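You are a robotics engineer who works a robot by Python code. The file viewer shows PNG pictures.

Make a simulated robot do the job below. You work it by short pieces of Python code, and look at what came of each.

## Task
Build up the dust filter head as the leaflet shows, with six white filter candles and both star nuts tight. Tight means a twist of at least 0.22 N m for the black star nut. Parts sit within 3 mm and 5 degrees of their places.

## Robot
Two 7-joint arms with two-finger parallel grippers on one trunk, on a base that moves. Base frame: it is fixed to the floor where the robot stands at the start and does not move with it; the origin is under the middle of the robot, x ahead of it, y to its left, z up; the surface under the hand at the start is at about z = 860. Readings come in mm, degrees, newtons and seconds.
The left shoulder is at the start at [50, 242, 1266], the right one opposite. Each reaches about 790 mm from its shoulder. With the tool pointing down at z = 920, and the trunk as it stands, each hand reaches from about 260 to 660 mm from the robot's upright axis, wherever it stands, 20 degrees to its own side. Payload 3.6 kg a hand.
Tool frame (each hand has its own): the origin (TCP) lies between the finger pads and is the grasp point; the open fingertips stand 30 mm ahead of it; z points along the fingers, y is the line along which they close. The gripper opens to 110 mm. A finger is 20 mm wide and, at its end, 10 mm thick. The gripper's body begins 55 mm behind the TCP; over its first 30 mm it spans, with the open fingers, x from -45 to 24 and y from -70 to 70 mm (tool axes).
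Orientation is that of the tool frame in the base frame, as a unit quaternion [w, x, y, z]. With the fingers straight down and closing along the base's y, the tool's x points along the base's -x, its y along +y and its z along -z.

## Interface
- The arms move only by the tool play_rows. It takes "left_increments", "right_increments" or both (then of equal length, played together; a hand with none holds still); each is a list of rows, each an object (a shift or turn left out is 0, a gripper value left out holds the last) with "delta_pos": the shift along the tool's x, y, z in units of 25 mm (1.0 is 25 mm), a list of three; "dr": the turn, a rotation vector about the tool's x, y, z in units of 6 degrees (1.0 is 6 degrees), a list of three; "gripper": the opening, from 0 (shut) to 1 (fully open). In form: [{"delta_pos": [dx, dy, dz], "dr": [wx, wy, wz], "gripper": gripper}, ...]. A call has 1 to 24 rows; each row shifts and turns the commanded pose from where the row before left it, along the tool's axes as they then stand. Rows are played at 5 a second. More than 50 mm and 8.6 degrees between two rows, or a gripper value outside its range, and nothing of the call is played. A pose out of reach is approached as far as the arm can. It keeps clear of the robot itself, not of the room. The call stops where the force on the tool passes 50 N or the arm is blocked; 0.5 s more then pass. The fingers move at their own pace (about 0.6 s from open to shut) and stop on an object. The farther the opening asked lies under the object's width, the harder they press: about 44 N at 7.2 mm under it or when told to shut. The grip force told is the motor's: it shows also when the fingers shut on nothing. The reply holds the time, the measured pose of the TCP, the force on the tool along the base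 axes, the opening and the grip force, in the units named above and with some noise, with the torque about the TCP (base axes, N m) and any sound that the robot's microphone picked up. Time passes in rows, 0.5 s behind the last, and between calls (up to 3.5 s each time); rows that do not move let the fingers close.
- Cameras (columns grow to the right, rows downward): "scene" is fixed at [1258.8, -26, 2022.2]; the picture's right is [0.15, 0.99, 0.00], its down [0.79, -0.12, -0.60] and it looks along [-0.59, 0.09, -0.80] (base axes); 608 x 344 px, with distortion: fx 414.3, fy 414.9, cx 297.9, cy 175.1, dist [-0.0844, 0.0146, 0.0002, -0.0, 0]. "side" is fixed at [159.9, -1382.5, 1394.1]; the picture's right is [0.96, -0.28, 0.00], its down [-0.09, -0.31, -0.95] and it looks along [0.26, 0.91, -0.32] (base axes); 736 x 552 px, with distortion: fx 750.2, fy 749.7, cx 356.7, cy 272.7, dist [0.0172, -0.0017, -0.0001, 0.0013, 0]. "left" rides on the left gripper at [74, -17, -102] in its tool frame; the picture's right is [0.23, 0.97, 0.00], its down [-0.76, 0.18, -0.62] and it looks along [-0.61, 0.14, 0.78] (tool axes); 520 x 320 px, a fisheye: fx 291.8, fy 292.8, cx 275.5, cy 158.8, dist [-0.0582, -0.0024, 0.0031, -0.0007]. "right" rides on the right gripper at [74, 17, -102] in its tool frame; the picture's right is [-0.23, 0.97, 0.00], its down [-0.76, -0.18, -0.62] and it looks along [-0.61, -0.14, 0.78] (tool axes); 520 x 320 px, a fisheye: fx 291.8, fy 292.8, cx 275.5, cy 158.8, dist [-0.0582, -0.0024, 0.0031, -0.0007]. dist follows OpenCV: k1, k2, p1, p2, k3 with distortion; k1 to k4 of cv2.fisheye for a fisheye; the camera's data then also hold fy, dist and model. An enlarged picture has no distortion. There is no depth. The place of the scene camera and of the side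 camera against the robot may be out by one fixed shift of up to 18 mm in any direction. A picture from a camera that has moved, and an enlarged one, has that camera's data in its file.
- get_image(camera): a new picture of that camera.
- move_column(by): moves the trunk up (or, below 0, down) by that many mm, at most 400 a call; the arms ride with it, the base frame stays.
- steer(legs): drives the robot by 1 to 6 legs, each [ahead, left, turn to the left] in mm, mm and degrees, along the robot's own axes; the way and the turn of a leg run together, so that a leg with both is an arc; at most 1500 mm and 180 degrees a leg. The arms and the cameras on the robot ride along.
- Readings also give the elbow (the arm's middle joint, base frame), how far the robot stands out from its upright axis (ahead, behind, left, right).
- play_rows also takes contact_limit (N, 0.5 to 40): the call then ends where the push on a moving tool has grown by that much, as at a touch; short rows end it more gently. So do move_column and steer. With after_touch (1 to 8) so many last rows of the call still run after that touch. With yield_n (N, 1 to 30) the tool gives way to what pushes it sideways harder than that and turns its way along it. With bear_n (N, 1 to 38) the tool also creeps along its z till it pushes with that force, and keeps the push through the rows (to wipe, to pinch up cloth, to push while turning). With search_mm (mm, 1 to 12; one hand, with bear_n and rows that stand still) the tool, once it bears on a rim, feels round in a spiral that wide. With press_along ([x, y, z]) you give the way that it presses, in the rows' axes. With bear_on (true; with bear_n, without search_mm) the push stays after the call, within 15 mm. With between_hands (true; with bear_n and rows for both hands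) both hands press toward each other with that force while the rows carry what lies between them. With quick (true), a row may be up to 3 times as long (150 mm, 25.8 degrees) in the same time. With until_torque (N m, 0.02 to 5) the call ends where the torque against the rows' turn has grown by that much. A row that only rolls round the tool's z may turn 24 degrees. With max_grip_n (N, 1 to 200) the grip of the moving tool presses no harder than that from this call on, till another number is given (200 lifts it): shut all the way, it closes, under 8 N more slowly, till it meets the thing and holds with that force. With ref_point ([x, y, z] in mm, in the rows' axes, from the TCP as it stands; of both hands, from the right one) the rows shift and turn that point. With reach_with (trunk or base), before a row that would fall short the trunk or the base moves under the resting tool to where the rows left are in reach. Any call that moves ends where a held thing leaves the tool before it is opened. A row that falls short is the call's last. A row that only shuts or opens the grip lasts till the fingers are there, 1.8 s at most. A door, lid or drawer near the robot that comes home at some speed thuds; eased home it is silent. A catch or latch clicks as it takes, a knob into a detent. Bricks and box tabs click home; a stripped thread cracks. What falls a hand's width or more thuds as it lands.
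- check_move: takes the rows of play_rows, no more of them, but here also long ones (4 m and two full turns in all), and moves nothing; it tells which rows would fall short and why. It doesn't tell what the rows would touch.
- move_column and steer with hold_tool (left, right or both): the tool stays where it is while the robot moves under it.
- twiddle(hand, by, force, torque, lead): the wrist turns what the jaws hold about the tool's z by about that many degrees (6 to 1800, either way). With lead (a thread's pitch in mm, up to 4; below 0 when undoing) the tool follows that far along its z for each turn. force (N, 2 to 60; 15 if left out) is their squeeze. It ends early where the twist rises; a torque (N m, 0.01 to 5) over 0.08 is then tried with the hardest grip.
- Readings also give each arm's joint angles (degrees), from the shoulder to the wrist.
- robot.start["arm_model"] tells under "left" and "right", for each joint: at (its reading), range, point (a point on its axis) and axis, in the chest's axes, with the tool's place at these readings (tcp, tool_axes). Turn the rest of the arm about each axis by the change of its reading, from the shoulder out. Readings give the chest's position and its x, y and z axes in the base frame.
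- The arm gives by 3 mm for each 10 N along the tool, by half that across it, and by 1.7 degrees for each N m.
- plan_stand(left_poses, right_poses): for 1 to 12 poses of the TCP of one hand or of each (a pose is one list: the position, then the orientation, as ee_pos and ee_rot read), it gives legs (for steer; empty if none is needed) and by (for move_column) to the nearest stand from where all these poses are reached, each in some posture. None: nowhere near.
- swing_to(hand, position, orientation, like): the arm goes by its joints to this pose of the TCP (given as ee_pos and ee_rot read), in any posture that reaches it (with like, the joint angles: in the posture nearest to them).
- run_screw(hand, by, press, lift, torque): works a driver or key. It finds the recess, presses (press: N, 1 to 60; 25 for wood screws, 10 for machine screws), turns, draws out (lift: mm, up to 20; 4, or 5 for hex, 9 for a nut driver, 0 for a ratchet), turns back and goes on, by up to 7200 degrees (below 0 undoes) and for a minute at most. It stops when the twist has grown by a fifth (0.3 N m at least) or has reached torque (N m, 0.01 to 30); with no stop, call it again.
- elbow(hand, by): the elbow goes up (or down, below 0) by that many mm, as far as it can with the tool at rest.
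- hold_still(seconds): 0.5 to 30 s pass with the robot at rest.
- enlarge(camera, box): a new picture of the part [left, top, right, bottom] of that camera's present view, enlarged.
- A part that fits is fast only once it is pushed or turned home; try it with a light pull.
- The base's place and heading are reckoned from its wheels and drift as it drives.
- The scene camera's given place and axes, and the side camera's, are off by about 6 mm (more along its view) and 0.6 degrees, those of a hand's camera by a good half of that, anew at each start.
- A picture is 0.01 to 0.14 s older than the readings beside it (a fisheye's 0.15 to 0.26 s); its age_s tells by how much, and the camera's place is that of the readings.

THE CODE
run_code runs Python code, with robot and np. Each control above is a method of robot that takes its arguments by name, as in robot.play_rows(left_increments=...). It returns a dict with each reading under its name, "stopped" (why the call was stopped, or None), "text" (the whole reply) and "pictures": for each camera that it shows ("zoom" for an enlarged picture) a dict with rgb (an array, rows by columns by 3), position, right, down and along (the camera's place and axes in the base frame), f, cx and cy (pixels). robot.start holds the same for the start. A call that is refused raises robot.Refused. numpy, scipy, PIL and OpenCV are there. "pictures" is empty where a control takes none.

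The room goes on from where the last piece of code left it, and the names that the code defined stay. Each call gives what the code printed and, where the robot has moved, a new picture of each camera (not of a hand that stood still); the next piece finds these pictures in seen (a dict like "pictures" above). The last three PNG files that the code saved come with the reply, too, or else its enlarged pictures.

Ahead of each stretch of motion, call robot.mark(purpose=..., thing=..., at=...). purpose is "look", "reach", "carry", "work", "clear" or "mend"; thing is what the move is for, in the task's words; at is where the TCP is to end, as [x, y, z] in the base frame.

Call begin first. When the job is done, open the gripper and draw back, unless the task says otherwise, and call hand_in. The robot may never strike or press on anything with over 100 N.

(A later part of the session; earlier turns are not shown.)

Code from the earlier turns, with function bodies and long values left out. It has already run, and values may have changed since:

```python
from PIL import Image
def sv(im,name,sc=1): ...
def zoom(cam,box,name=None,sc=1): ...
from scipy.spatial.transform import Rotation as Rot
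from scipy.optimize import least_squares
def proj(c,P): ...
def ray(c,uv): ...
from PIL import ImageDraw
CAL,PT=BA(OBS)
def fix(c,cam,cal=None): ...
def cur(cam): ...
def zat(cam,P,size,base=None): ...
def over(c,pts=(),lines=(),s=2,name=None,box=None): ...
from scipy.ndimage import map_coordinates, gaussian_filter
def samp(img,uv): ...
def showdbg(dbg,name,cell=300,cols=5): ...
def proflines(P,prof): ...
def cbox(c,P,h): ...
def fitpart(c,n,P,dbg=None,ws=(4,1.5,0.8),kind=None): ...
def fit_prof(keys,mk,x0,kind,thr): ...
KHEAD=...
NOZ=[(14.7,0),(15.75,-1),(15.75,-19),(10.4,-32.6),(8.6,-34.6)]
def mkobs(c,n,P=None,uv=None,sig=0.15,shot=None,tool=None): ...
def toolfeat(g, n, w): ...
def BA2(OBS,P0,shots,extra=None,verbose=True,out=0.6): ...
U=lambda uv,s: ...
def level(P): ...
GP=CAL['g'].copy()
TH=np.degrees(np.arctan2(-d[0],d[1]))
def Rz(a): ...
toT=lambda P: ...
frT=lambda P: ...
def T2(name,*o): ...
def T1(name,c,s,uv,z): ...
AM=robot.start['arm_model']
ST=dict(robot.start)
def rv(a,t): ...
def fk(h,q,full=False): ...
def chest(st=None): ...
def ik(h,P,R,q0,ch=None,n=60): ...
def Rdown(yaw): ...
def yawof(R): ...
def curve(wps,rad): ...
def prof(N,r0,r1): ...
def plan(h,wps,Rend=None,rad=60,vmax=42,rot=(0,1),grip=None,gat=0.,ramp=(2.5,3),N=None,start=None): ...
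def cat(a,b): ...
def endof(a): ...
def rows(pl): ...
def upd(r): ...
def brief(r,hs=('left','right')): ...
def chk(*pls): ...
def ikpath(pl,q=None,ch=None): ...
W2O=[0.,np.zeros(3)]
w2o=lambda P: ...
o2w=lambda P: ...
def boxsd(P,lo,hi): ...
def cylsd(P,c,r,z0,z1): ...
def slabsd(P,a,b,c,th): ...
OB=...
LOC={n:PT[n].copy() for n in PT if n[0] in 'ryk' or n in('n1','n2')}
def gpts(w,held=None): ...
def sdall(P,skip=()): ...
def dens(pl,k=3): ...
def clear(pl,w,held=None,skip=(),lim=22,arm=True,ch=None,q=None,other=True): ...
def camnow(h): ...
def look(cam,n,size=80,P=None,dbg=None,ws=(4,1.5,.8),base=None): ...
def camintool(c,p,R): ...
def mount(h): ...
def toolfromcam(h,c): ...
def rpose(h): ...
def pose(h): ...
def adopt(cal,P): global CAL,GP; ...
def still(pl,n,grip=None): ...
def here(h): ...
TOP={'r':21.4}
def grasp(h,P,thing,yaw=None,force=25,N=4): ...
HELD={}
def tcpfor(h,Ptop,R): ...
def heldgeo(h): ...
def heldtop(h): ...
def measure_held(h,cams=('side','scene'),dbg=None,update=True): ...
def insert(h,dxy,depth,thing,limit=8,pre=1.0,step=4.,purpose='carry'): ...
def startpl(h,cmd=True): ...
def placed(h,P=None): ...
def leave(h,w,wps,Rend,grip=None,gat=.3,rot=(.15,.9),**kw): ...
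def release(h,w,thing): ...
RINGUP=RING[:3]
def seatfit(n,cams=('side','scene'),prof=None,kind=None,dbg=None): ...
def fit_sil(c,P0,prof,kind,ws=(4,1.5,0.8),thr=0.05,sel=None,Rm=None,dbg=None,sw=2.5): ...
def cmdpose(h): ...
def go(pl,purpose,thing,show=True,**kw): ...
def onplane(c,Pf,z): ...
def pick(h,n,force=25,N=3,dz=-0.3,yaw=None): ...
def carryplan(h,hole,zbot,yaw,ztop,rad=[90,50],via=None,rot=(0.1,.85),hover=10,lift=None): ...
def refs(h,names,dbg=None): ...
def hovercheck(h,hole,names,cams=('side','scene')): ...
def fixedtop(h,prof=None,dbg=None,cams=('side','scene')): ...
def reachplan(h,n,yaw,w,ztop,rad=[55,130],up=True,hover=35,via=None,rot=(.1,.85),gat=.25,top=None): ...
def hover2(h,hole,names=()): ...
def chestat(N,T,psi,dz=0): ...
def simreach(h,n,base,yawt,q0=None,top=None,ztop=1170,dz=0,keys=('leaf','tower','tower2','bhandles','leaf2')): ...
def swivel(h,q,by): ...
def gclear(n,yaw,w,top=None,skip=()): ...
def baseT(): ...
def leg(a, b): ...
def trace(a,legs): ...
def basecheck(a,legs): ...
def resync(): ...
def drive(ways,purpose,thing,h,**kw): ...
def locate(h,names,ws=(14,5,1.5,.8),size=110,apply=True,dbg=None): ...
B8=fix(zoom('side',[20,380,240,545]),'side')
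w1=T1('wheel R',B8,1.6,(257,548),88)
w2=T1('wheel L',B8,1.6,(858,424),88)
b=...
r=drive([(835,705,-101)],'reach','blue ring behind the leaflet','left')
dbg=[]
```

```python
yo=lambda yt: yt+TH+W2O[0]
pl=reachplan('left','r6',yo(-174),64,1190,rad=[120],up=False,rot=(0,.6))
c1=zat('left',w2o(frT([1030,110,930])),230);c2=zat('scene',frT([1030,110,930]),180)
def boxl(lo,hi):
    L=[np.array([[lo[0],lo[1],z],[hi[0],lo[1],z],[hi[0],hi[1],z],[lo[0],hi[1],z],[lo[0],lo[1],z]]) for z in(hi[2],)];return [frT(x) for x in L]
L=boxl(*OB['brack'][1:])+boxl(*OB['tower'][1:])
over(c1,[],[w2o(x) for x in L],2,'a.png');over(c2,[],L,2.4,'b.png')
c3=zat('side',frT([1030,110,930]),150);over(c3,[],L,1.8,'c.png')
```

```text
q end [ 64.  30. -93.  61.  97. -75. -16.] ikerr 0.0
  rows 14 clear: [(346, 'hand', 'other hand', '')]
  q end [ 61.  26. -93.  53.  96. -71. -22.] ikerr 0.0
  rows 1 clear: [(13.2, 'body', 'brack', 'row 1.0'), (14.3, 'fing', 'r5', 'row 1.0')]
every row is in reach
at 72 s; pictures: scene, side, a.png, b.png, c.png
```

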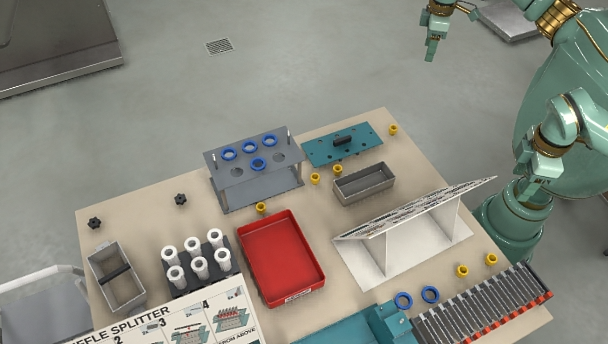

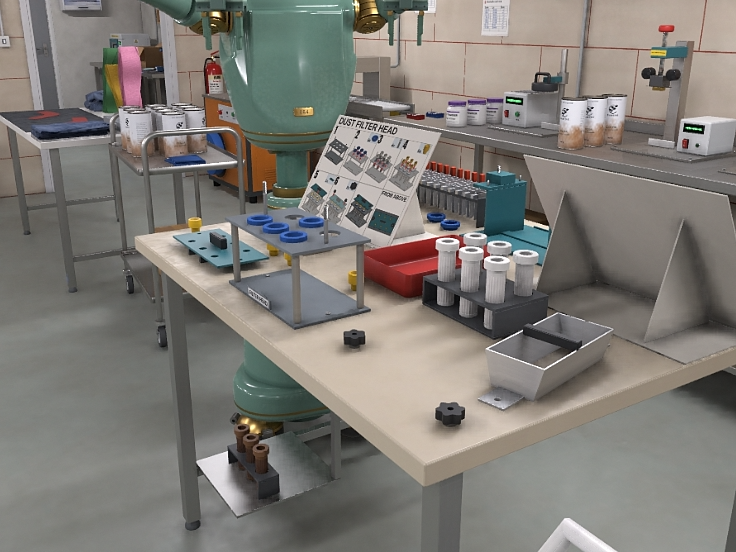

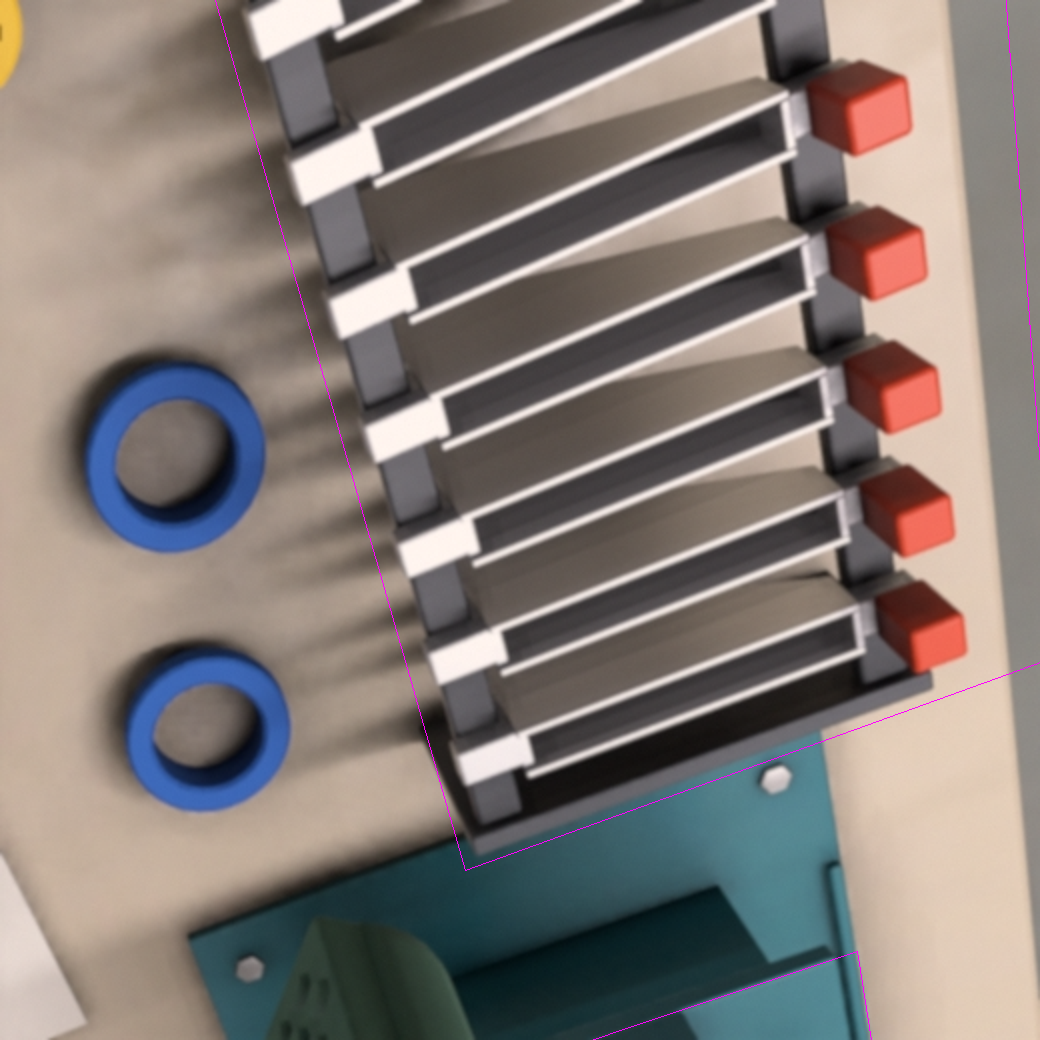

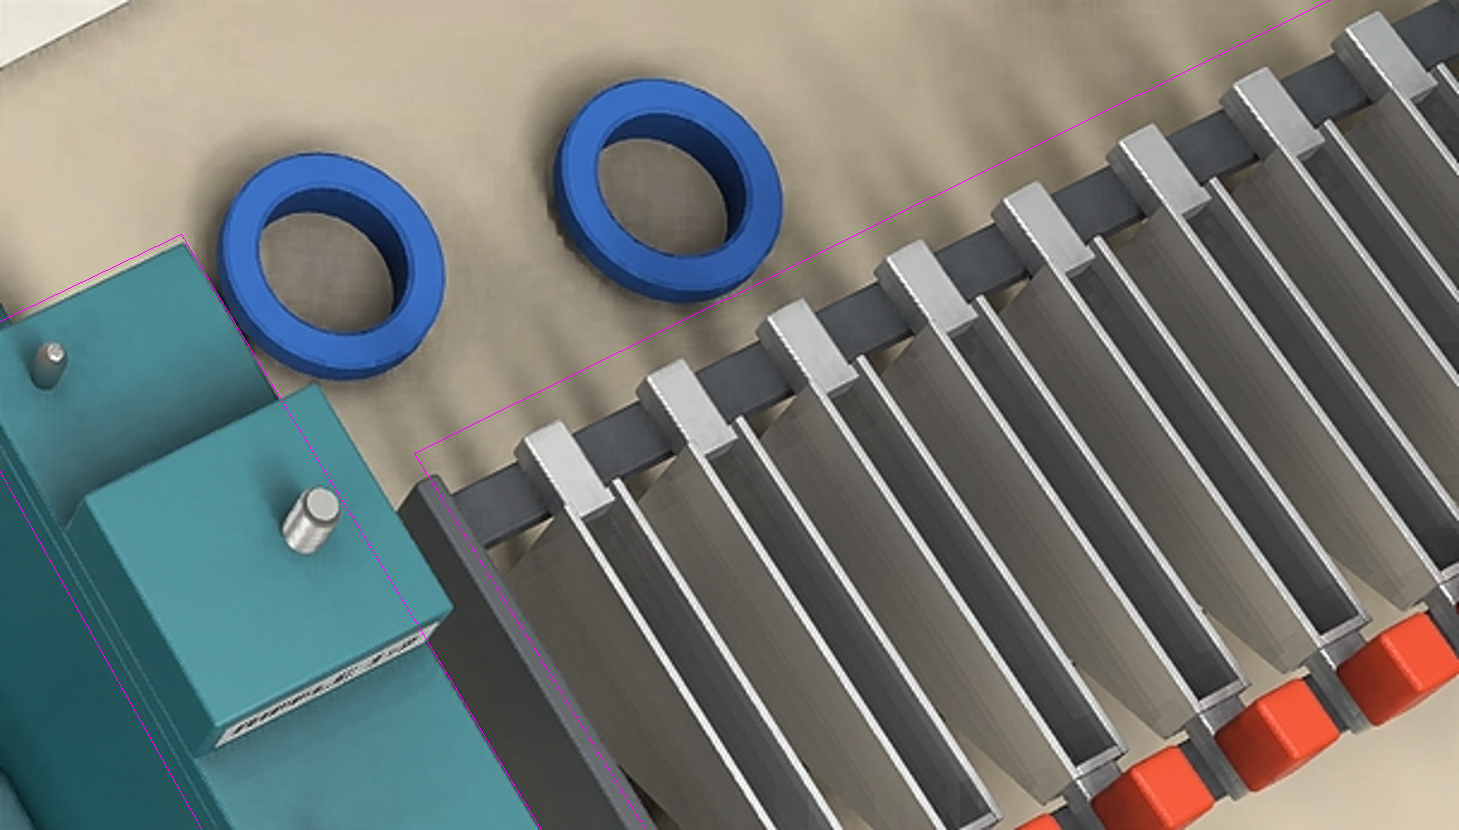

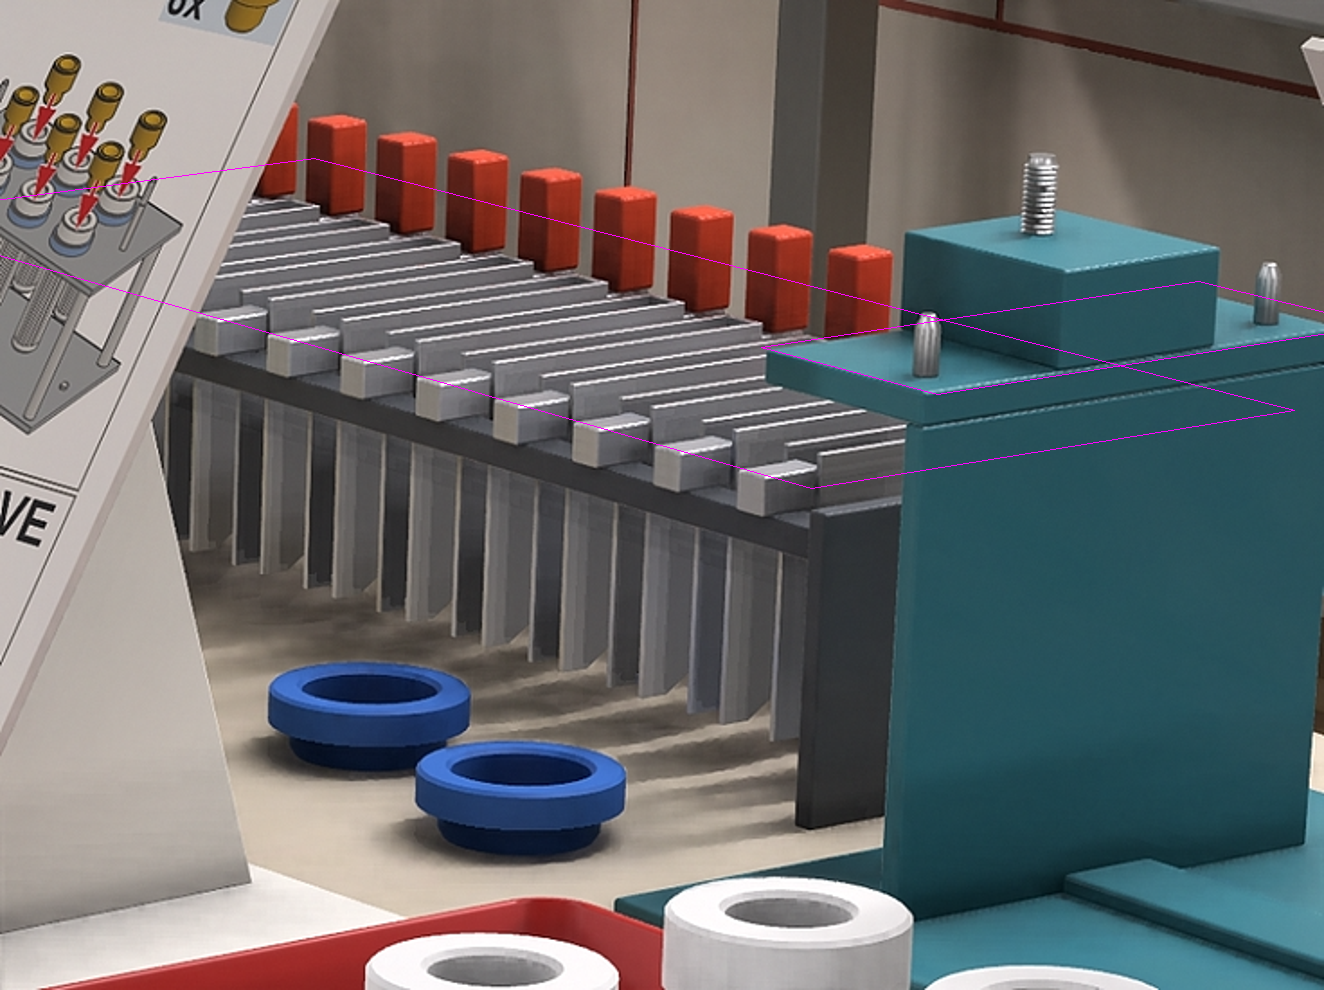

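```python
OB['brack']=('b',[1019,40,861],[1145,432,946])
r=go(pl,'reach','blue ring');assert not r['stopped']
r=pick('left','r6',dz=-0.8)
```

```text
t 75.0 stopped: None
  left [904.9, 451.9, 935.8] yaw -155.8 lean 0.11 F [0.7, -0.1, 0.1] M [-0.01, 0.03, -0.01] w 63.7 gf 0.0 q [64.6, 30.4, -94.2, 62.3, 97.6, -75.2, -15.6]
  | left joints allow a turn about the tool's z of: [150.0, -190.0]
  err to aim [array([ 0.15, -0.44, -2.13])] true-cmd [array([ 0.15, -0.44, -2.13])]
left r6 across [ 2.81 -0.06 -1.09] on z [3.22 0.23] (-0.08, 0.04, 90)
t 77.3 stopped: None
  left [909.6, 454.1, 901.5] yaw -156.2 lean 0.26 F [0.2, 0.2, 0.7] M [0.0, 0.0, -0.01] w 47.8 gf 20.9 q [60.9, 27.3, -93.2, 54.6, 96.1, -71.4, -21.6]
  | left joints allow a turn about the tool's z of: [150.0, -190.0]
  err to aim [array([0.56, 1.45, 2.58])] true-cmd [array([0.71, 1.  , 0.45])]
held in tool [-2.21 -0.2  23.18] was [-1.14  1.16 23.18] (-0.04, 0.05, 58)
at 77 s; pictures: scene, left, side, a.png
```

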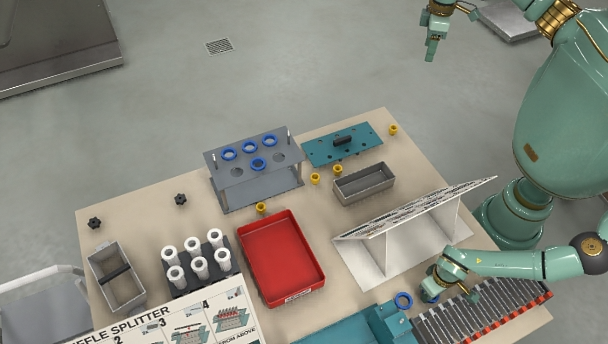

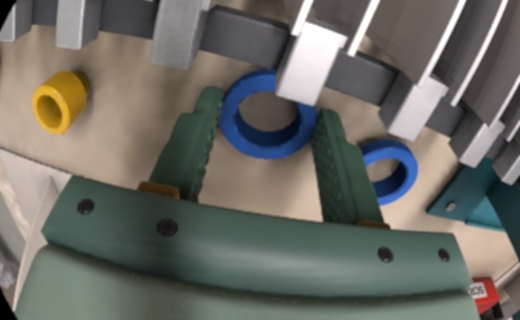

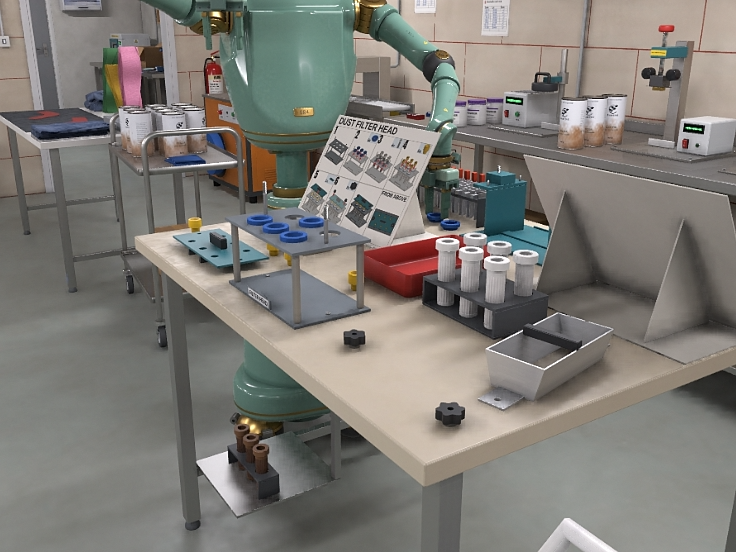

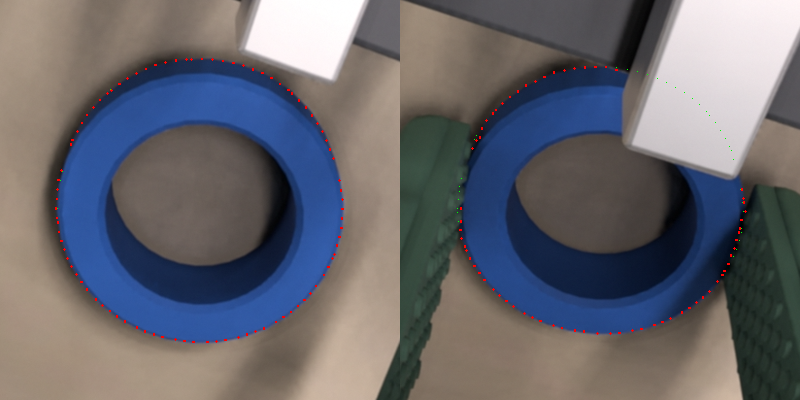

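```python
def rob(a,l,z):
    x,y,hd=ST['robot x, y, heading'];return np.array([x,y,0])+Rz(hd)@[a,l,z]
def totravel(h,thing,purpose='carry',z=1250,zl=1150,a=390,l=None,yaw=-25,run=True):
    p,R=cmdpose(h);l=l if l is not None else (200 if h=='left' else -260)
    pl=plan(h,[[p[0],p[1],zl],rob(a,l,z)],Rdown(ST['robot x, y, heading'][2]+yaw),rad=[110],rot=(.4,1),start=(p,R))
    n=HELD[h][0] if h in HELD else None
    clear(pl,ST[h+'_grip_width'],heldgeo(h) if n else None,skip=(n,'table'));t=chk(pl);print(t);assert 'every row' in t
    if run: return go(pl,purpose,thing)
    return pl
r=totravel('left','blue ring');assert not r['stopped']
measure_held('left',cams=());LOC['r6']=np.array([0,0,-500.])
r=drive([(1150,725,-57)],'reach','blue ring behind the leaflet','right')
dbg=[];locate('right',['r5','y5','y6'],dbg=dbg);showdbg(dbg,'a.png',300)
```

```text
q end [ 109.   48. -102.  117.  134. -104.   75.] ikerr 0.0
  rows 13 clear: [(14.9, 'body', 'brack', 'row 0.0'), (15.2, 'held', 'brack', 'row 0.0'), (354, 'hand', 'other hand', '')]
every row is in reach
t 80.3 stopped: None
  left [842.9, 563.1, 1251.6] yaw -108.1 lean 0.23 F [-0.3, 0.6, -0.2] M [0.02, 0.02, 0.01] w 47.8 gf 21.4 q [109.4, 48.3, -101.7, 117.2, 133.9, -104.0, 75.1]
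  | left joints allow a turn about the tool's z of: [290.0, -120.0]
  err to aim [array([ 0.66,  0.18, -1.3 ])] true-cmd [array([ 0.66,  0.18, -1.3 ])]
held in tool [-2.42 -0.1  23.18] was [-2.21 -0.2  23.18] (-0.04, 0.06, 73)
legs [[37.4, 325.9, 44.2]] end [1150.05  724.94  -57.03] axis to table top 239, to leg/side bar 268, to shelf 345
t 83.3 stopped: None
  left [1318.8, 945.5, 1251.4] yaw -65.3 lean 0.23 F [0.3, 0.5, -0.6] M [0.03, -0.04, 0.02] w 47.8 gf 21.6 q [109.3, 48.2, -101.7, 117.2, 133.9, -104.0, 75.1]
  right [1023.8, 577.9, 1333.9] yaw -65.7 lean 0.36 F [-0.2, -0.3, -0.9] M [0.03, -0.02, -0.01] w 61.7 gf 0.0 q [118.5, 55.7, -99.0, 109.0, -112.4, 120.8, -143.0]
base [1154.7  720.4  -58.5] [899.5, 1044.8, -40.5]
   r5 seen at [-12.71   1.23] (0.02, 0.05, 90)
   y5 seen at [-9.57  1.75] (-0.05, 0.03, 76)
   y6 out of view [180.59 -44.47]
W2O [ 1.1   6.41 17.03] res [ 0.11 -0.19 -0.11  0.19]
base [1156.5  718.6  -57.7]
at 83 s; pictures: scene, right, left, side, a.png
```

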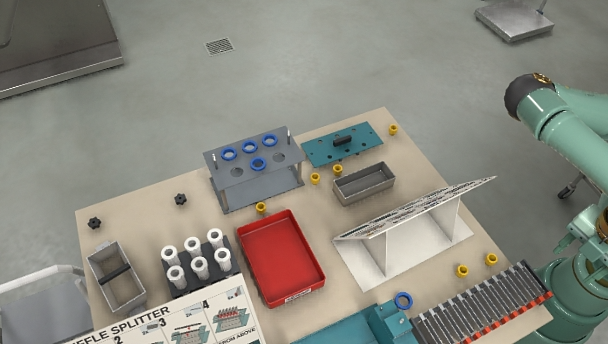

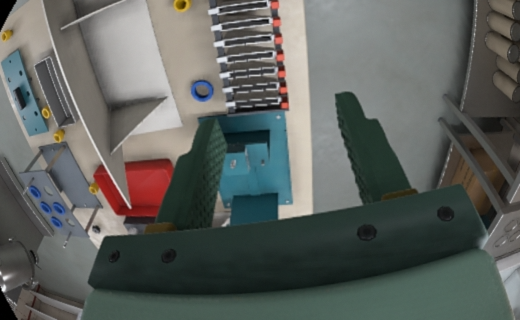

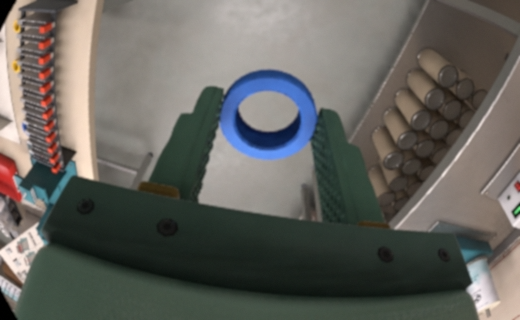

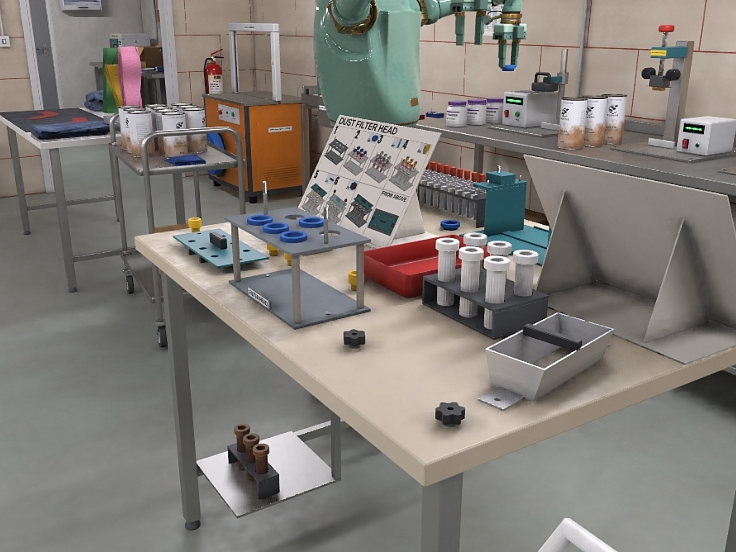

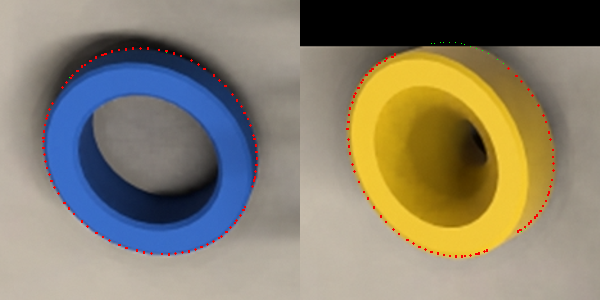

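```python
def basecheck(a,legs):
    tr=trace(a,legs);Q=np.c_[tr[:,:2],np.full(len(tr),850)]
    Wh=np.concatenate([np.array([np.r_[t[:2],100]+Rz(t[2])@w for t in tr]) for w in([108,163,0],[108,-163,0],[-185,0,0])])
    dw=min(boxsd(Wh,[298,363,0],[1150,413,900]).min(),boxsd(Wh,[310,110,0],[640,413,900]).min(),boxsd(Wh,[298,-720,0],[1150,-668,900]).min())-103
    dt=boxsd(Q,*OB['table'][1:]).min()
    print('legs',legs,'end',tr[-1],'axis to table top %.0f, wheels to table frame %.0f'%(dt,dw));assert dw>15 and dt>195
pl=reachplan('right','r5',yo(-110),64,1200,rad=[110],up=False,rot=(0,.6))
o=ikpath(pl);print([toT(o2w(x[2][3])).round(0) for x in o[::3]])
```

```text
q end [  66.   54. -105.   55.  -98.   62. -144.] ikerr 0.0
  rows 17 clear: [(11.4, 'fing', 'brack', 'row 14.7'), (21.7, 'body', 'tower', 'row 16.0'), (351, 'hand', 'other hand', '')]
  q end [  61.   49. -103.   45.  -94.   59. -149.] ikerr 0.0
  rows 1 clear: [(9.3, 'body', 'brack', 'row 1.0'), (11.4, 'fing', 'brack', 'row 0.0'), (21.7, 'body', 'tower', 'row 0.0'), (39.9, 'arm', 'leaf', 'row 1')]
every row is in reach
[array([ 853.,  285., 1476.]), array([ 818.,  295., 1452.]), array([ 789.,  308., 1424.]), array([ 791.,  304., 1394.]), array([ 818.,  291., 1350.]), array([ 855.,  286., 1302.])]
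at 83 s; pictures: scene, side
```

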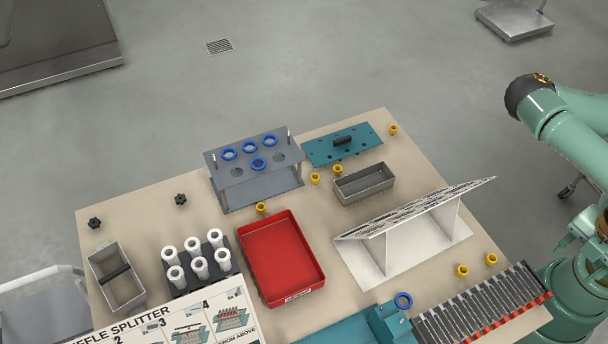

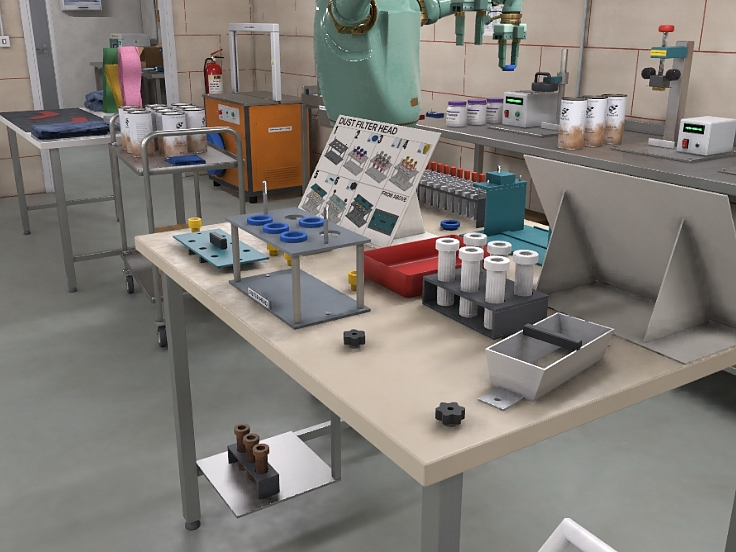

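```python
r=go(pl,'reach','blue ring');print(toT(o2w(ST['right_elbow'])))
dbg=[];c,f=look('right','r5',dbg=dbg);showdbg(dbg,'a.png',400)
c=zat('side',frT([930,120,1080]),420);sv(c['rgb'],'b.png',1.5)
```

```text
t 86.8 stopped: None
  right [902.2, 369.6, 936.4] yaw -92.8 lean 0.00 F [-0.4, -0.6, -0.2] M [-0.02, 0.03, -0.01] w 63.9 gf 0.1 q [65.1, 54.6, -101.9, 55.3, -100.4, 62.9, -144.6]
  | right joints allow a turn about the tool's z of: [320.0, -20.0]
  err to aim [array([0.77, 0.08, 0.1 ])] true-cmd [array([0.77, 0.08, 0.1 ])]
[ 854.38  286.71 1293.9 ]
right r5 across [ 3.6   0.52 -0.72] on z [3.68 0.87] (-0.22, 0.05, 90)
at 87 s; pictures: scene, right, side, a.png, b.png
```

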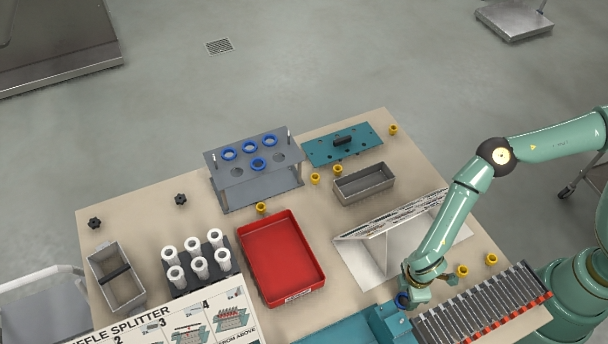

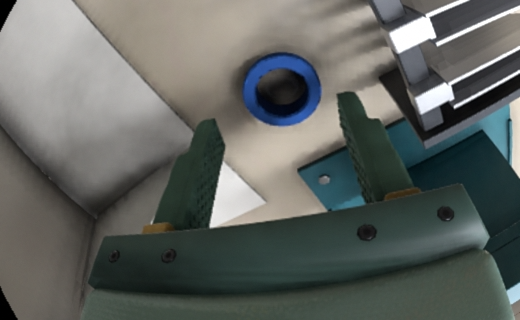

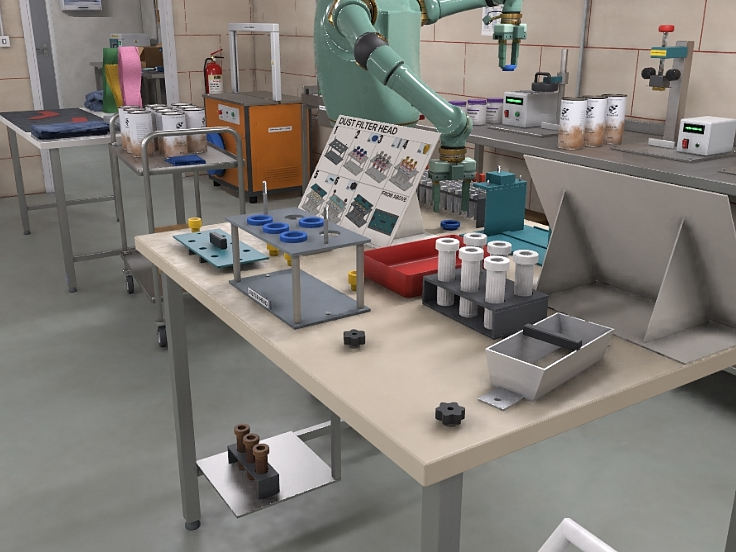

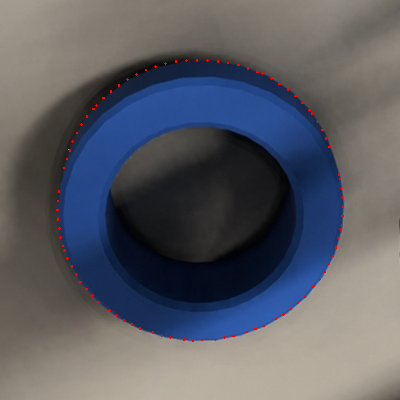

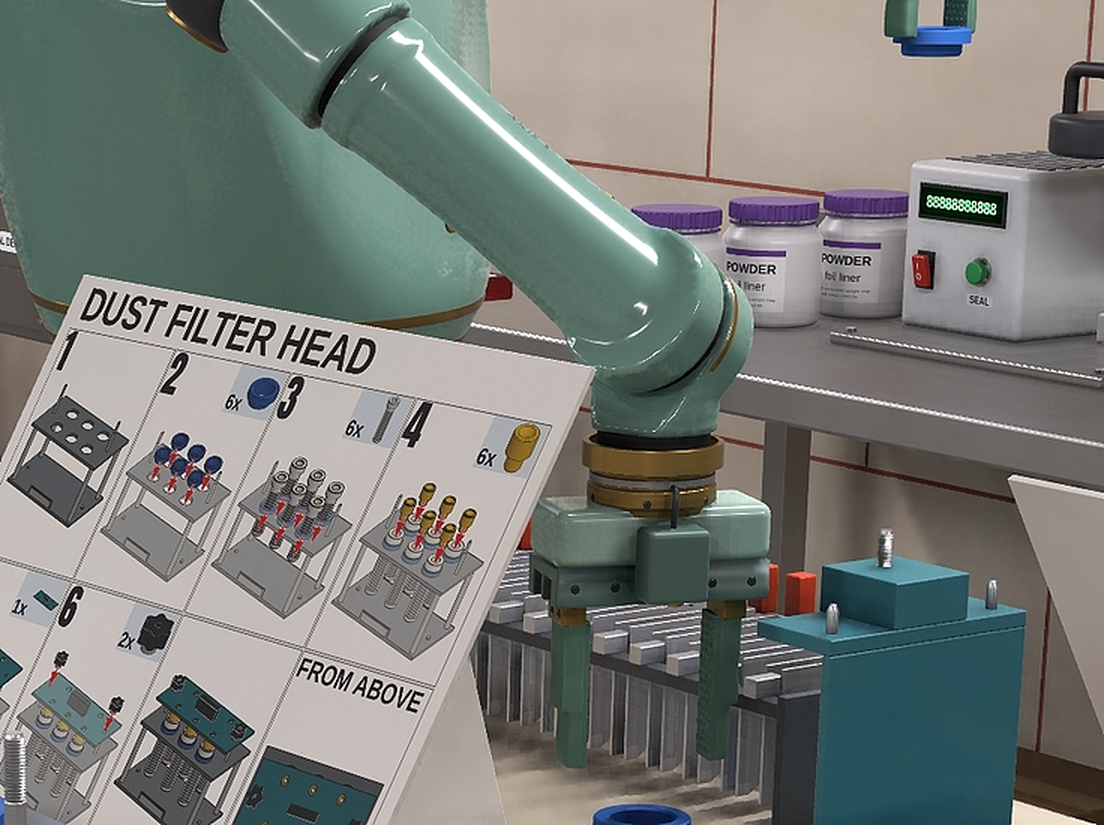

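```python
def screws(h,cams=('side','scene'),show=None):
    p,R=pose(h);w=ST[h+'_grip_width'];pw=o2w(p);Rw=Rz(-W2O[0])@R;A=np.zeros((3,3));b=np.zeros(3);ims=[]
    for cam in cams:
        c=zat(cam,pw+[0,0,55],140);I=gaussian_filter(c['rgb'].astype(float),(.8,.8,0));S=I[...,1]  # screws are dark in green
        F=[(('rail',s,k),[s,0,0]) for s in(1,-1) for k in range(4)]+[(('br',s,t),[0,t,0]) for s in(1,-1) for t in(1,-1)]
        X=[]
        for n,nr in F:
            P=pw+Rw@toolfeat(GP,n,w);v=c['position']-P;v/=np.linalg.norm(v)
            if (Rw@nr)@v>0.35: X.append(P)
        if not X: continue
        X=np.array(X);uv=proj(c,X);ppm=c['f']/((X[0]-c['position'])@c['along']);rr=np.arange(-7*ppm,7*ppm,.25)
        D=gaussian_filter(S,2.6*ppm)-gaussian_filter(S,.9*ppm);D=D/(gaussian_filter(S,2.6*ppm)+15)
        g=np.stack(np.meshgrid(rr,rr),-1);sc_=sum(np.clip(samp(D,g+u),-.1,.35) for u in uv);k=np.unravel_index(sc_.argmax(),sc_.shape);d=g[k]
        v=ray(c,proj(c,X.mean(0))[0]+d)[0];M=np.eye(3)-np.outer(v,v);off=M@(c['position']-X.mean(0));print('  ',cam,len(X),'screws; offset',off,'score %.2f'%(sc_.max()/len(X)));A+=M;b+=off
        im=Image.fromarray(c['rgb']);dd=ImageDraw.Draw(im)
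        for u in uv+d: dd.ellipse([u[0]-8,u[1]-8,u[0]+8,u[1]+8],outline=(255,0,0))
        ims.append(im)
    if show and ims:
        W=Image.new('RGB',(sum(i.width for i in ims),max(i.height for i in ims)));x=0
        for i in ims: W.paste(i,(x,0));x+=i.width
        W.save(show)
    if len(ims)==2: o=np.linalg.solve(A,b);print('   true - derived (world)',o);return o
screws('right',show='a.png')
```

```text
side 4 screws; offset [-1.94  0.92  0.33] score 0.34
at 87 s; pictures: a.png
```

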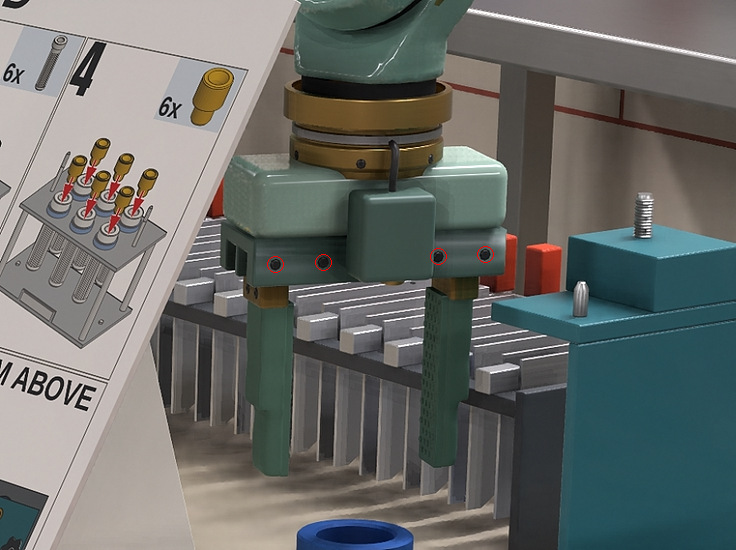

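```python
r=pick('right','r5',dz=-1.2);assert not r['stopped'] and 46<ST['right_grip_width']<51
pl=totravel('right','blue ring',run=False,zl=1200)
```

```text
right r5 across [ 3.6   0.52 -0.72] on z [3.68 0.86] (-0.22, 0.05, 90)
t 88.9 stopped: None
  right [904.2, 372.6, 901.1] yaw -93.1 lean 0.26 F [-0.7, -0.4, -0.1] M [-0.02, 0.0, 0.03] w 49.1 gf 26.0 q [59.9, 48.5, -99.9, 44.7, -96.4, 60.5, -149.3]
  | right joints allow a turn about the tool's z of: [320.0, -20.0]
  err to aim [array([-0.72, -0.37,  0.03])] true-cmd [array([ 0.06, -0.29,  0.13])]
held in tool [-0.99  0.03 20.23] was [ 0.37  0.73 20.23] (-0.1, 0.06, 81)
  q end [ 107.   57.  -99.  116. -116.  109. -132.] ikerr 0.0
  rows 16 clear: [(7.9, 'body', 'brack', 'row 0.0'), (15.4, 'fing', 'brack', 'row 0.0'), (21.0, 'body', 'tower', 'row 0.0'), (329, 'hand', 'other hand', '')]
every row is in reach
at 89 s; pictures: scene, right, side, a.png
```

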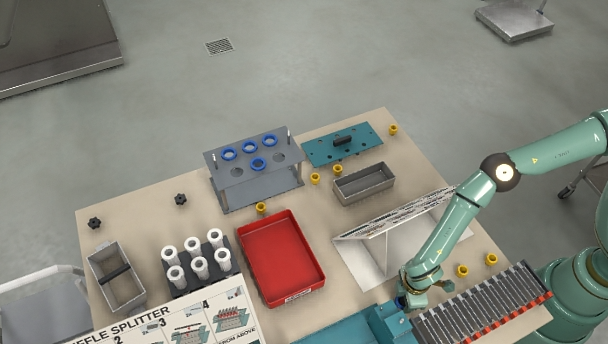

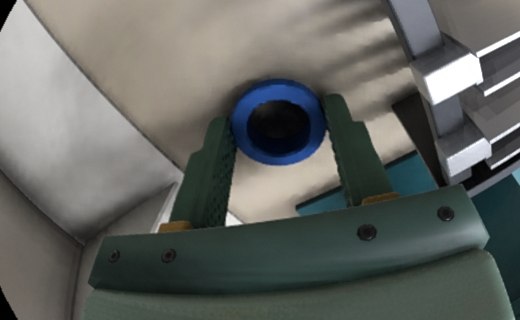

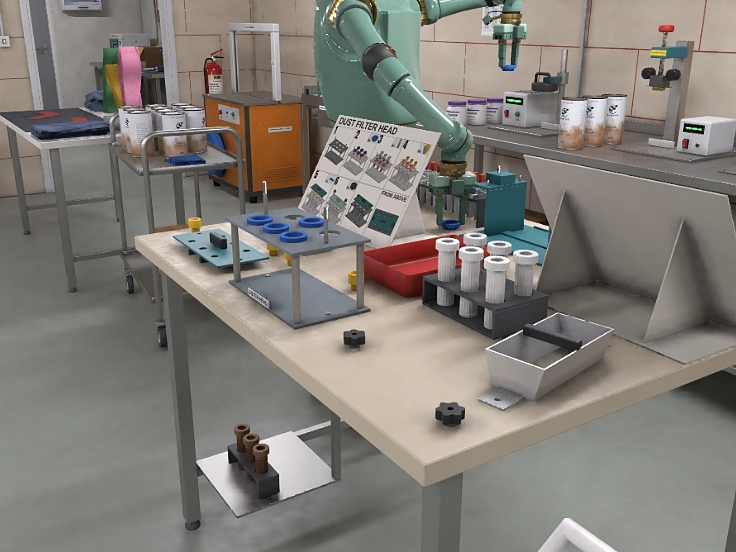

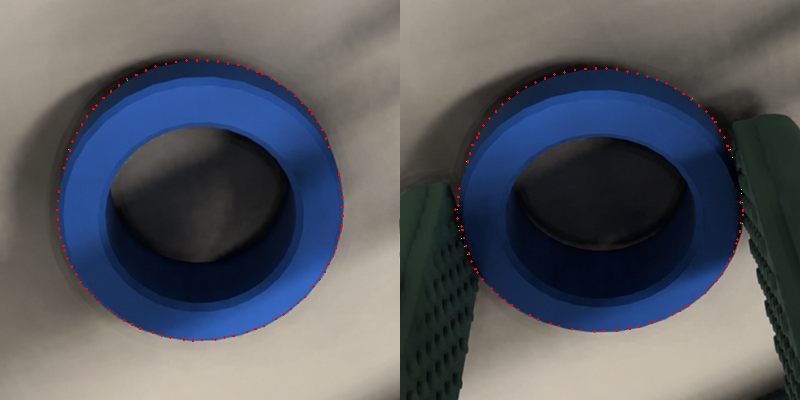

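```python
r=go(pl,'carry','blue ring');measure_held('right',cams=());LOC['r5']=np.array([0,0,-500.])
TOP['k']=17.5;TOP['y']=13.5
def simseq(h,base,seq,dz=0,q0=None):
    ch=chestat(*base,dz);q=list(q0 or ST[h+'_joint angles']);p,R=fk(h,q);p=ch[0]+ch[1]@p;R=ch[1]@R;rg=np.array(AM[h]['range']);M=np.full(7,999.);E=0;near=999;Qs=[]
    for T,yawt,ztop in seq:
        pl=plan(h,[[p[0],p[1],max(ztop,p[2])],[T[0],T[1],ztop],T],Rdown(yawt+TH),rad=[50,50],start=(p,R),vmax=70)
        o=ikpath(pl,q,ch);Q=np.array([x[0] for x in o]);M=np.minimum(M,np.minimum(Q-rg[:,0],rg[:,1]-Q).min(0));E=max(E,max(x[1] for x in o));q=o[-1][0];p,R=endof(pl);Qs.append(q.round(0))
    return round(E,1),M.round(0),Qs
hz=lambda n,z:np.r_[PT[n][:2],z]
seqR=[(hz('hF1',1032),-45,1150)]
for k,hh in zip(['kN3','kF3','kN2','kF2','kN1','kF1'],['hF3','hN3','hF2','hN2','hF1','hN1']): seqR+=[(LOC[k]+[0,0,17.5],-45,1140),(hz(hh,1042),-45,1225)]
for b in[(30,-150,10),(40,-170,15),(50,-170,10),(50,-200,5),(40,-120,15),(20,-150,20),(60,-220,0),(40,-200,10)]:
    e,M,Qs=simseq('right',b,seqR);e2,M2,Q2=simseq('left',b,[(hz('hF3',1032),-45,1150)]);print(b,e,M,'| left',e2,M2)
```

```text
t 92.5 stopped: None
  right [1026.7, 592.7, 1252.6] yaw -65.4 lean 0.16 F [-0.1, 0.0, -0.7] M [0.05, 0.0, 0.01] w 49.1 gf 26.1 q [107.6, 56.6, -100.3, 115.8, -115.5, 108.2, -131.6]
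  | right joints allow a turn about the tool's z of: [330.0, -40.0]
  err to aim [array([-0.75, -1.03,  3.06])] true-cmd [array([-0.75, -1.03,  3.06])]
held in tool [-1.16 -0.11 20.23] was [-0.99  0.03 20.23] (0.03, 0.06, 83)
(30, -150, 10) 1210.8 [0. 0. 0. 0. 0. 0. 0.] | left 0.0 [61. 33. 45. 27. 31. 60. 97.]
(40, -170, 15) 0.0 [58. 34. 31. 10. 26. 56. 31.] | left 0.0 [61. 31. 45. 27. 31. 60. 97.]
(50, -170, 10) 0.0 [59. 29. 31. 12. 27. 56. 28.] | left 0.0 [61. 37. 44. 27. 31. 60. 97.]
(50, -200, 5) 1246.1 [ 0.  0.  0.  0. 12.  0.  0.] | left 0.0 [61. 49. 43. 27. 31. 60. 97.]
(40, -120, 15) 0.0 [54. 43. 27.  4. 24. 56. 22.] | left 0.0 [61. 22. 44. 27. 31. 60. 96.]
(20, -150, 20) 0.0 [57. 44. 31.  6. 24. 56. 26.] | left 0.0 [61. 19. 45. 27. 31. 60. 97.]
(60, -220, 0) 1262.1 [0. 0. 0. 0. 0. 0. 0.] | left 0.0 [61. 59. 42. 25. 31. 60. 97.]
(40, -200, 10) 0.0 [62. 24. 34. 18. 28. 56. 28.] | left 0.0 [61. 42. 45. 27. 31. 60. 97.]
at 93 s; pictures: scene, right, side, 398_zoom.png
```

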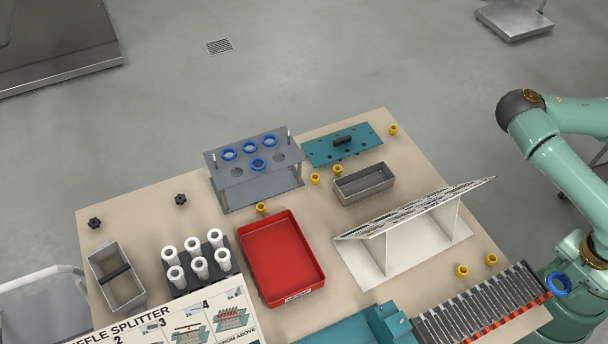

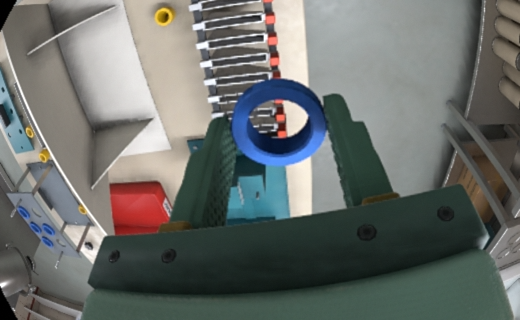

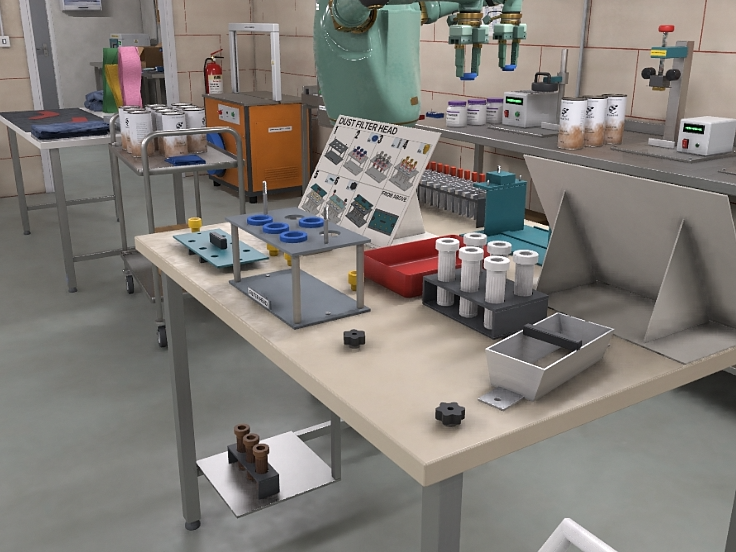

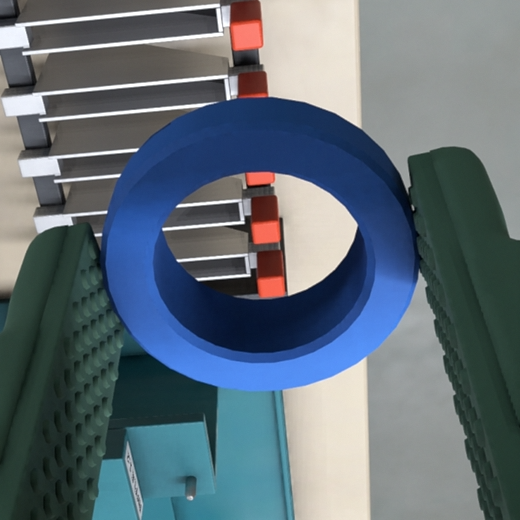

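```python
for b in[(55,-190,14),(50,-205,13),(60,-200,12),(45,-200,16)]:
    e,M,Qs=simseq('right',b,seqR);e2,M2,Q2=simseq('left',b,[(hz('hF3',1032),-45,1150)]);print(b,e,M,[int(q[3]) for q in Qs],[int(q[1]) for q in Qs],'| left',e2,M2)
a=baseT();print(a)
for ways in([(255,760,-57.7),(-65,420,13),(50,-205,13)],[(280,750,-66),(-55,480,13),(50,-205,13)],[(300,740,-60),(-60,450,13),(50,-205,13)]):
    W=[a]+ways;legs=[leg(W[i],W[i+1]) for i in range(3)]
    try: basecheck(a,legs)
    except AssertionError: print('too near')
```

```text
(55, -190, 14) 0.0 [58. 29. 31. 11. 25. 56. 36.] [111, 78, 89, 52, 101, 79, 102, 54, 114, 78, 112, 53, 125] [34, 42, 8, 31, 6, 50, 20, 38, 17, 56, 32, 44, 29] | left 0.0 [61. 36. 44. 27. 31. 60. 97.]
(50, -205, 13) 0.0 [60. 26. 33. 14. 27. 56. 36.] [108, 74, 83, 46, 96, 76, 98, 50, 110, 76, 109, 49, 121] [30, 38, 4, 26, 3, 46, 17, 34, 14, 52, 28, 39, 25] | left 0.0 [61. 40. 45. 27. 31. 60. 97.]
(60, -200, 12) 0.0 [59. 25. 31. 13. 26. 56. 37.] [109, 76, 85, 50, 98, 78, 99, 53, 112, 78, 110, 52, 123] [29, 38, 4, 27, 2, 46, 16, 34, 13, 52, 28, 40, 24] | left 0.0 [61. 41. 44. 27. 31. 60. 97.]
(45, -200, 16) 0.0 [60. 30. 33. 12. 26. 56. 36.] [110, 77, 87, 51, 99, 79, 101, 53, 113, 78, 111, 52, 124] [34, 43, 9, 32, 7, 51, 21, 39, 19, 57, 33, 45, 30] | left 0.0 [61. 35. 45. 27. 31. 60. 97.]
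(np.float64(1156.423287477583), np.float64(718.6374188390857), np.float64(-57.65577931670265))
legs [[-516.9, -739.6, -0.0], [-177.7, -465.1, 70.7], [-28.5, -634.9, 0.0]] end [  50.85 -205.57   13.04] axis to table top 204, wheels to table frame 24
legs [[-441.8, -758.5, -8.3], [-194.4, -423.9, 79.0], [-51.8, -691.1, 0.0]] end [  50.64 -205.58   13.04] axis to table top 204, wheels to table frame 23
legs [[-461.6, -721.8, -2.3], [-229.7, -438.6, 73.0], [-40.2, -663.0, 0.0]] end [  50.67 -205.64   13.04] axis to table top 204, wheels to table frame 24
at 93 s; pictures: none, as the robot has not moved
```

```python
ways=[(255,765,-57.7),(-65,420,14),(50,-198,14)]
r=drive(ways,'carry','blue ring','right')
print(np.round(baseT(),1))
# assume the commanded end pose for a first guess of the drift
def guess(b):
    x,y,hd=ST['robot x, y, heading'];W2O[0]=hd-TH-b[2];W2O[1]=np.array([x,y,0])-Rz(W2O[0])@frT([b[0],b[1],0]);print('guess',W2O)
guess(ways[-1])
for h in('left','right'): print(h,o2w(heldtop(h)))
dbg=[];locate('right',['n2','kN1','kN2','kN3','y1','r1','r2'],ws=(14,5,1.5,.8),dbg=dbg,apply=False);showdbg(dbg,'a.png',250)
```

```text
legs [[-521.2, -737.0, -0.0], [-180.1, -469.3, 71.7], [-37.9, -627.5, 0.0]] end [  50.74 -198.49   14.04] axis to table top 204, wheels to table frame 24
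t 107.0 stopped: None
  left [334.3, 195.2, 1250.6] yaw 3.0 lean 0.16 F [0.2, 0.7, -0.4] M [0.03, -0.04, 0.04] w 47.8 gf 21.7 q [108.9, 48.2, -101.7, 117.2, 133.4, -103.7, 75.0]
  right [555.2, -206.3, 1252.1] yaw 3.1 lean 0.16 F [0.0, -0.1, -0.3] M [-0.03, -0.01, -0.01] w 49.1 gf 26.2 q [107.6, 56.7, -100.3, 115.7, -115.5, 108.2, -131.7]
  | cut short: leg 2
base [  21.8 -194.3   10.7] [84.6, -162.2, 27.9]
[  21.8 -194.3   10.7]
guess [np.float64(-2.1529197361311923), array([-11.5 ,  17.99,   0.  ])]
left [ 342.03  189.1  1225.18]
right [ 575.4  -201.66 1231.63]
   n2 out of view [209.89 -40.67]
   kN1 seen at [ -1.16 -12.54] (-0.0, 0.22, 9)
   kN2 seen at [-3.82 -4.32] (-0.05, 0.24, 8)
   kN3 seen at [2.77 0.67] (0.02, 0.12, 7)
   y1 out of view [379.8  -10.37]
   r1 out of view [ 334.86 -104.47]
   r2 out of view [409.52 -61.86]
at 107 s; pictures: scene, right, left, side, a.png
```

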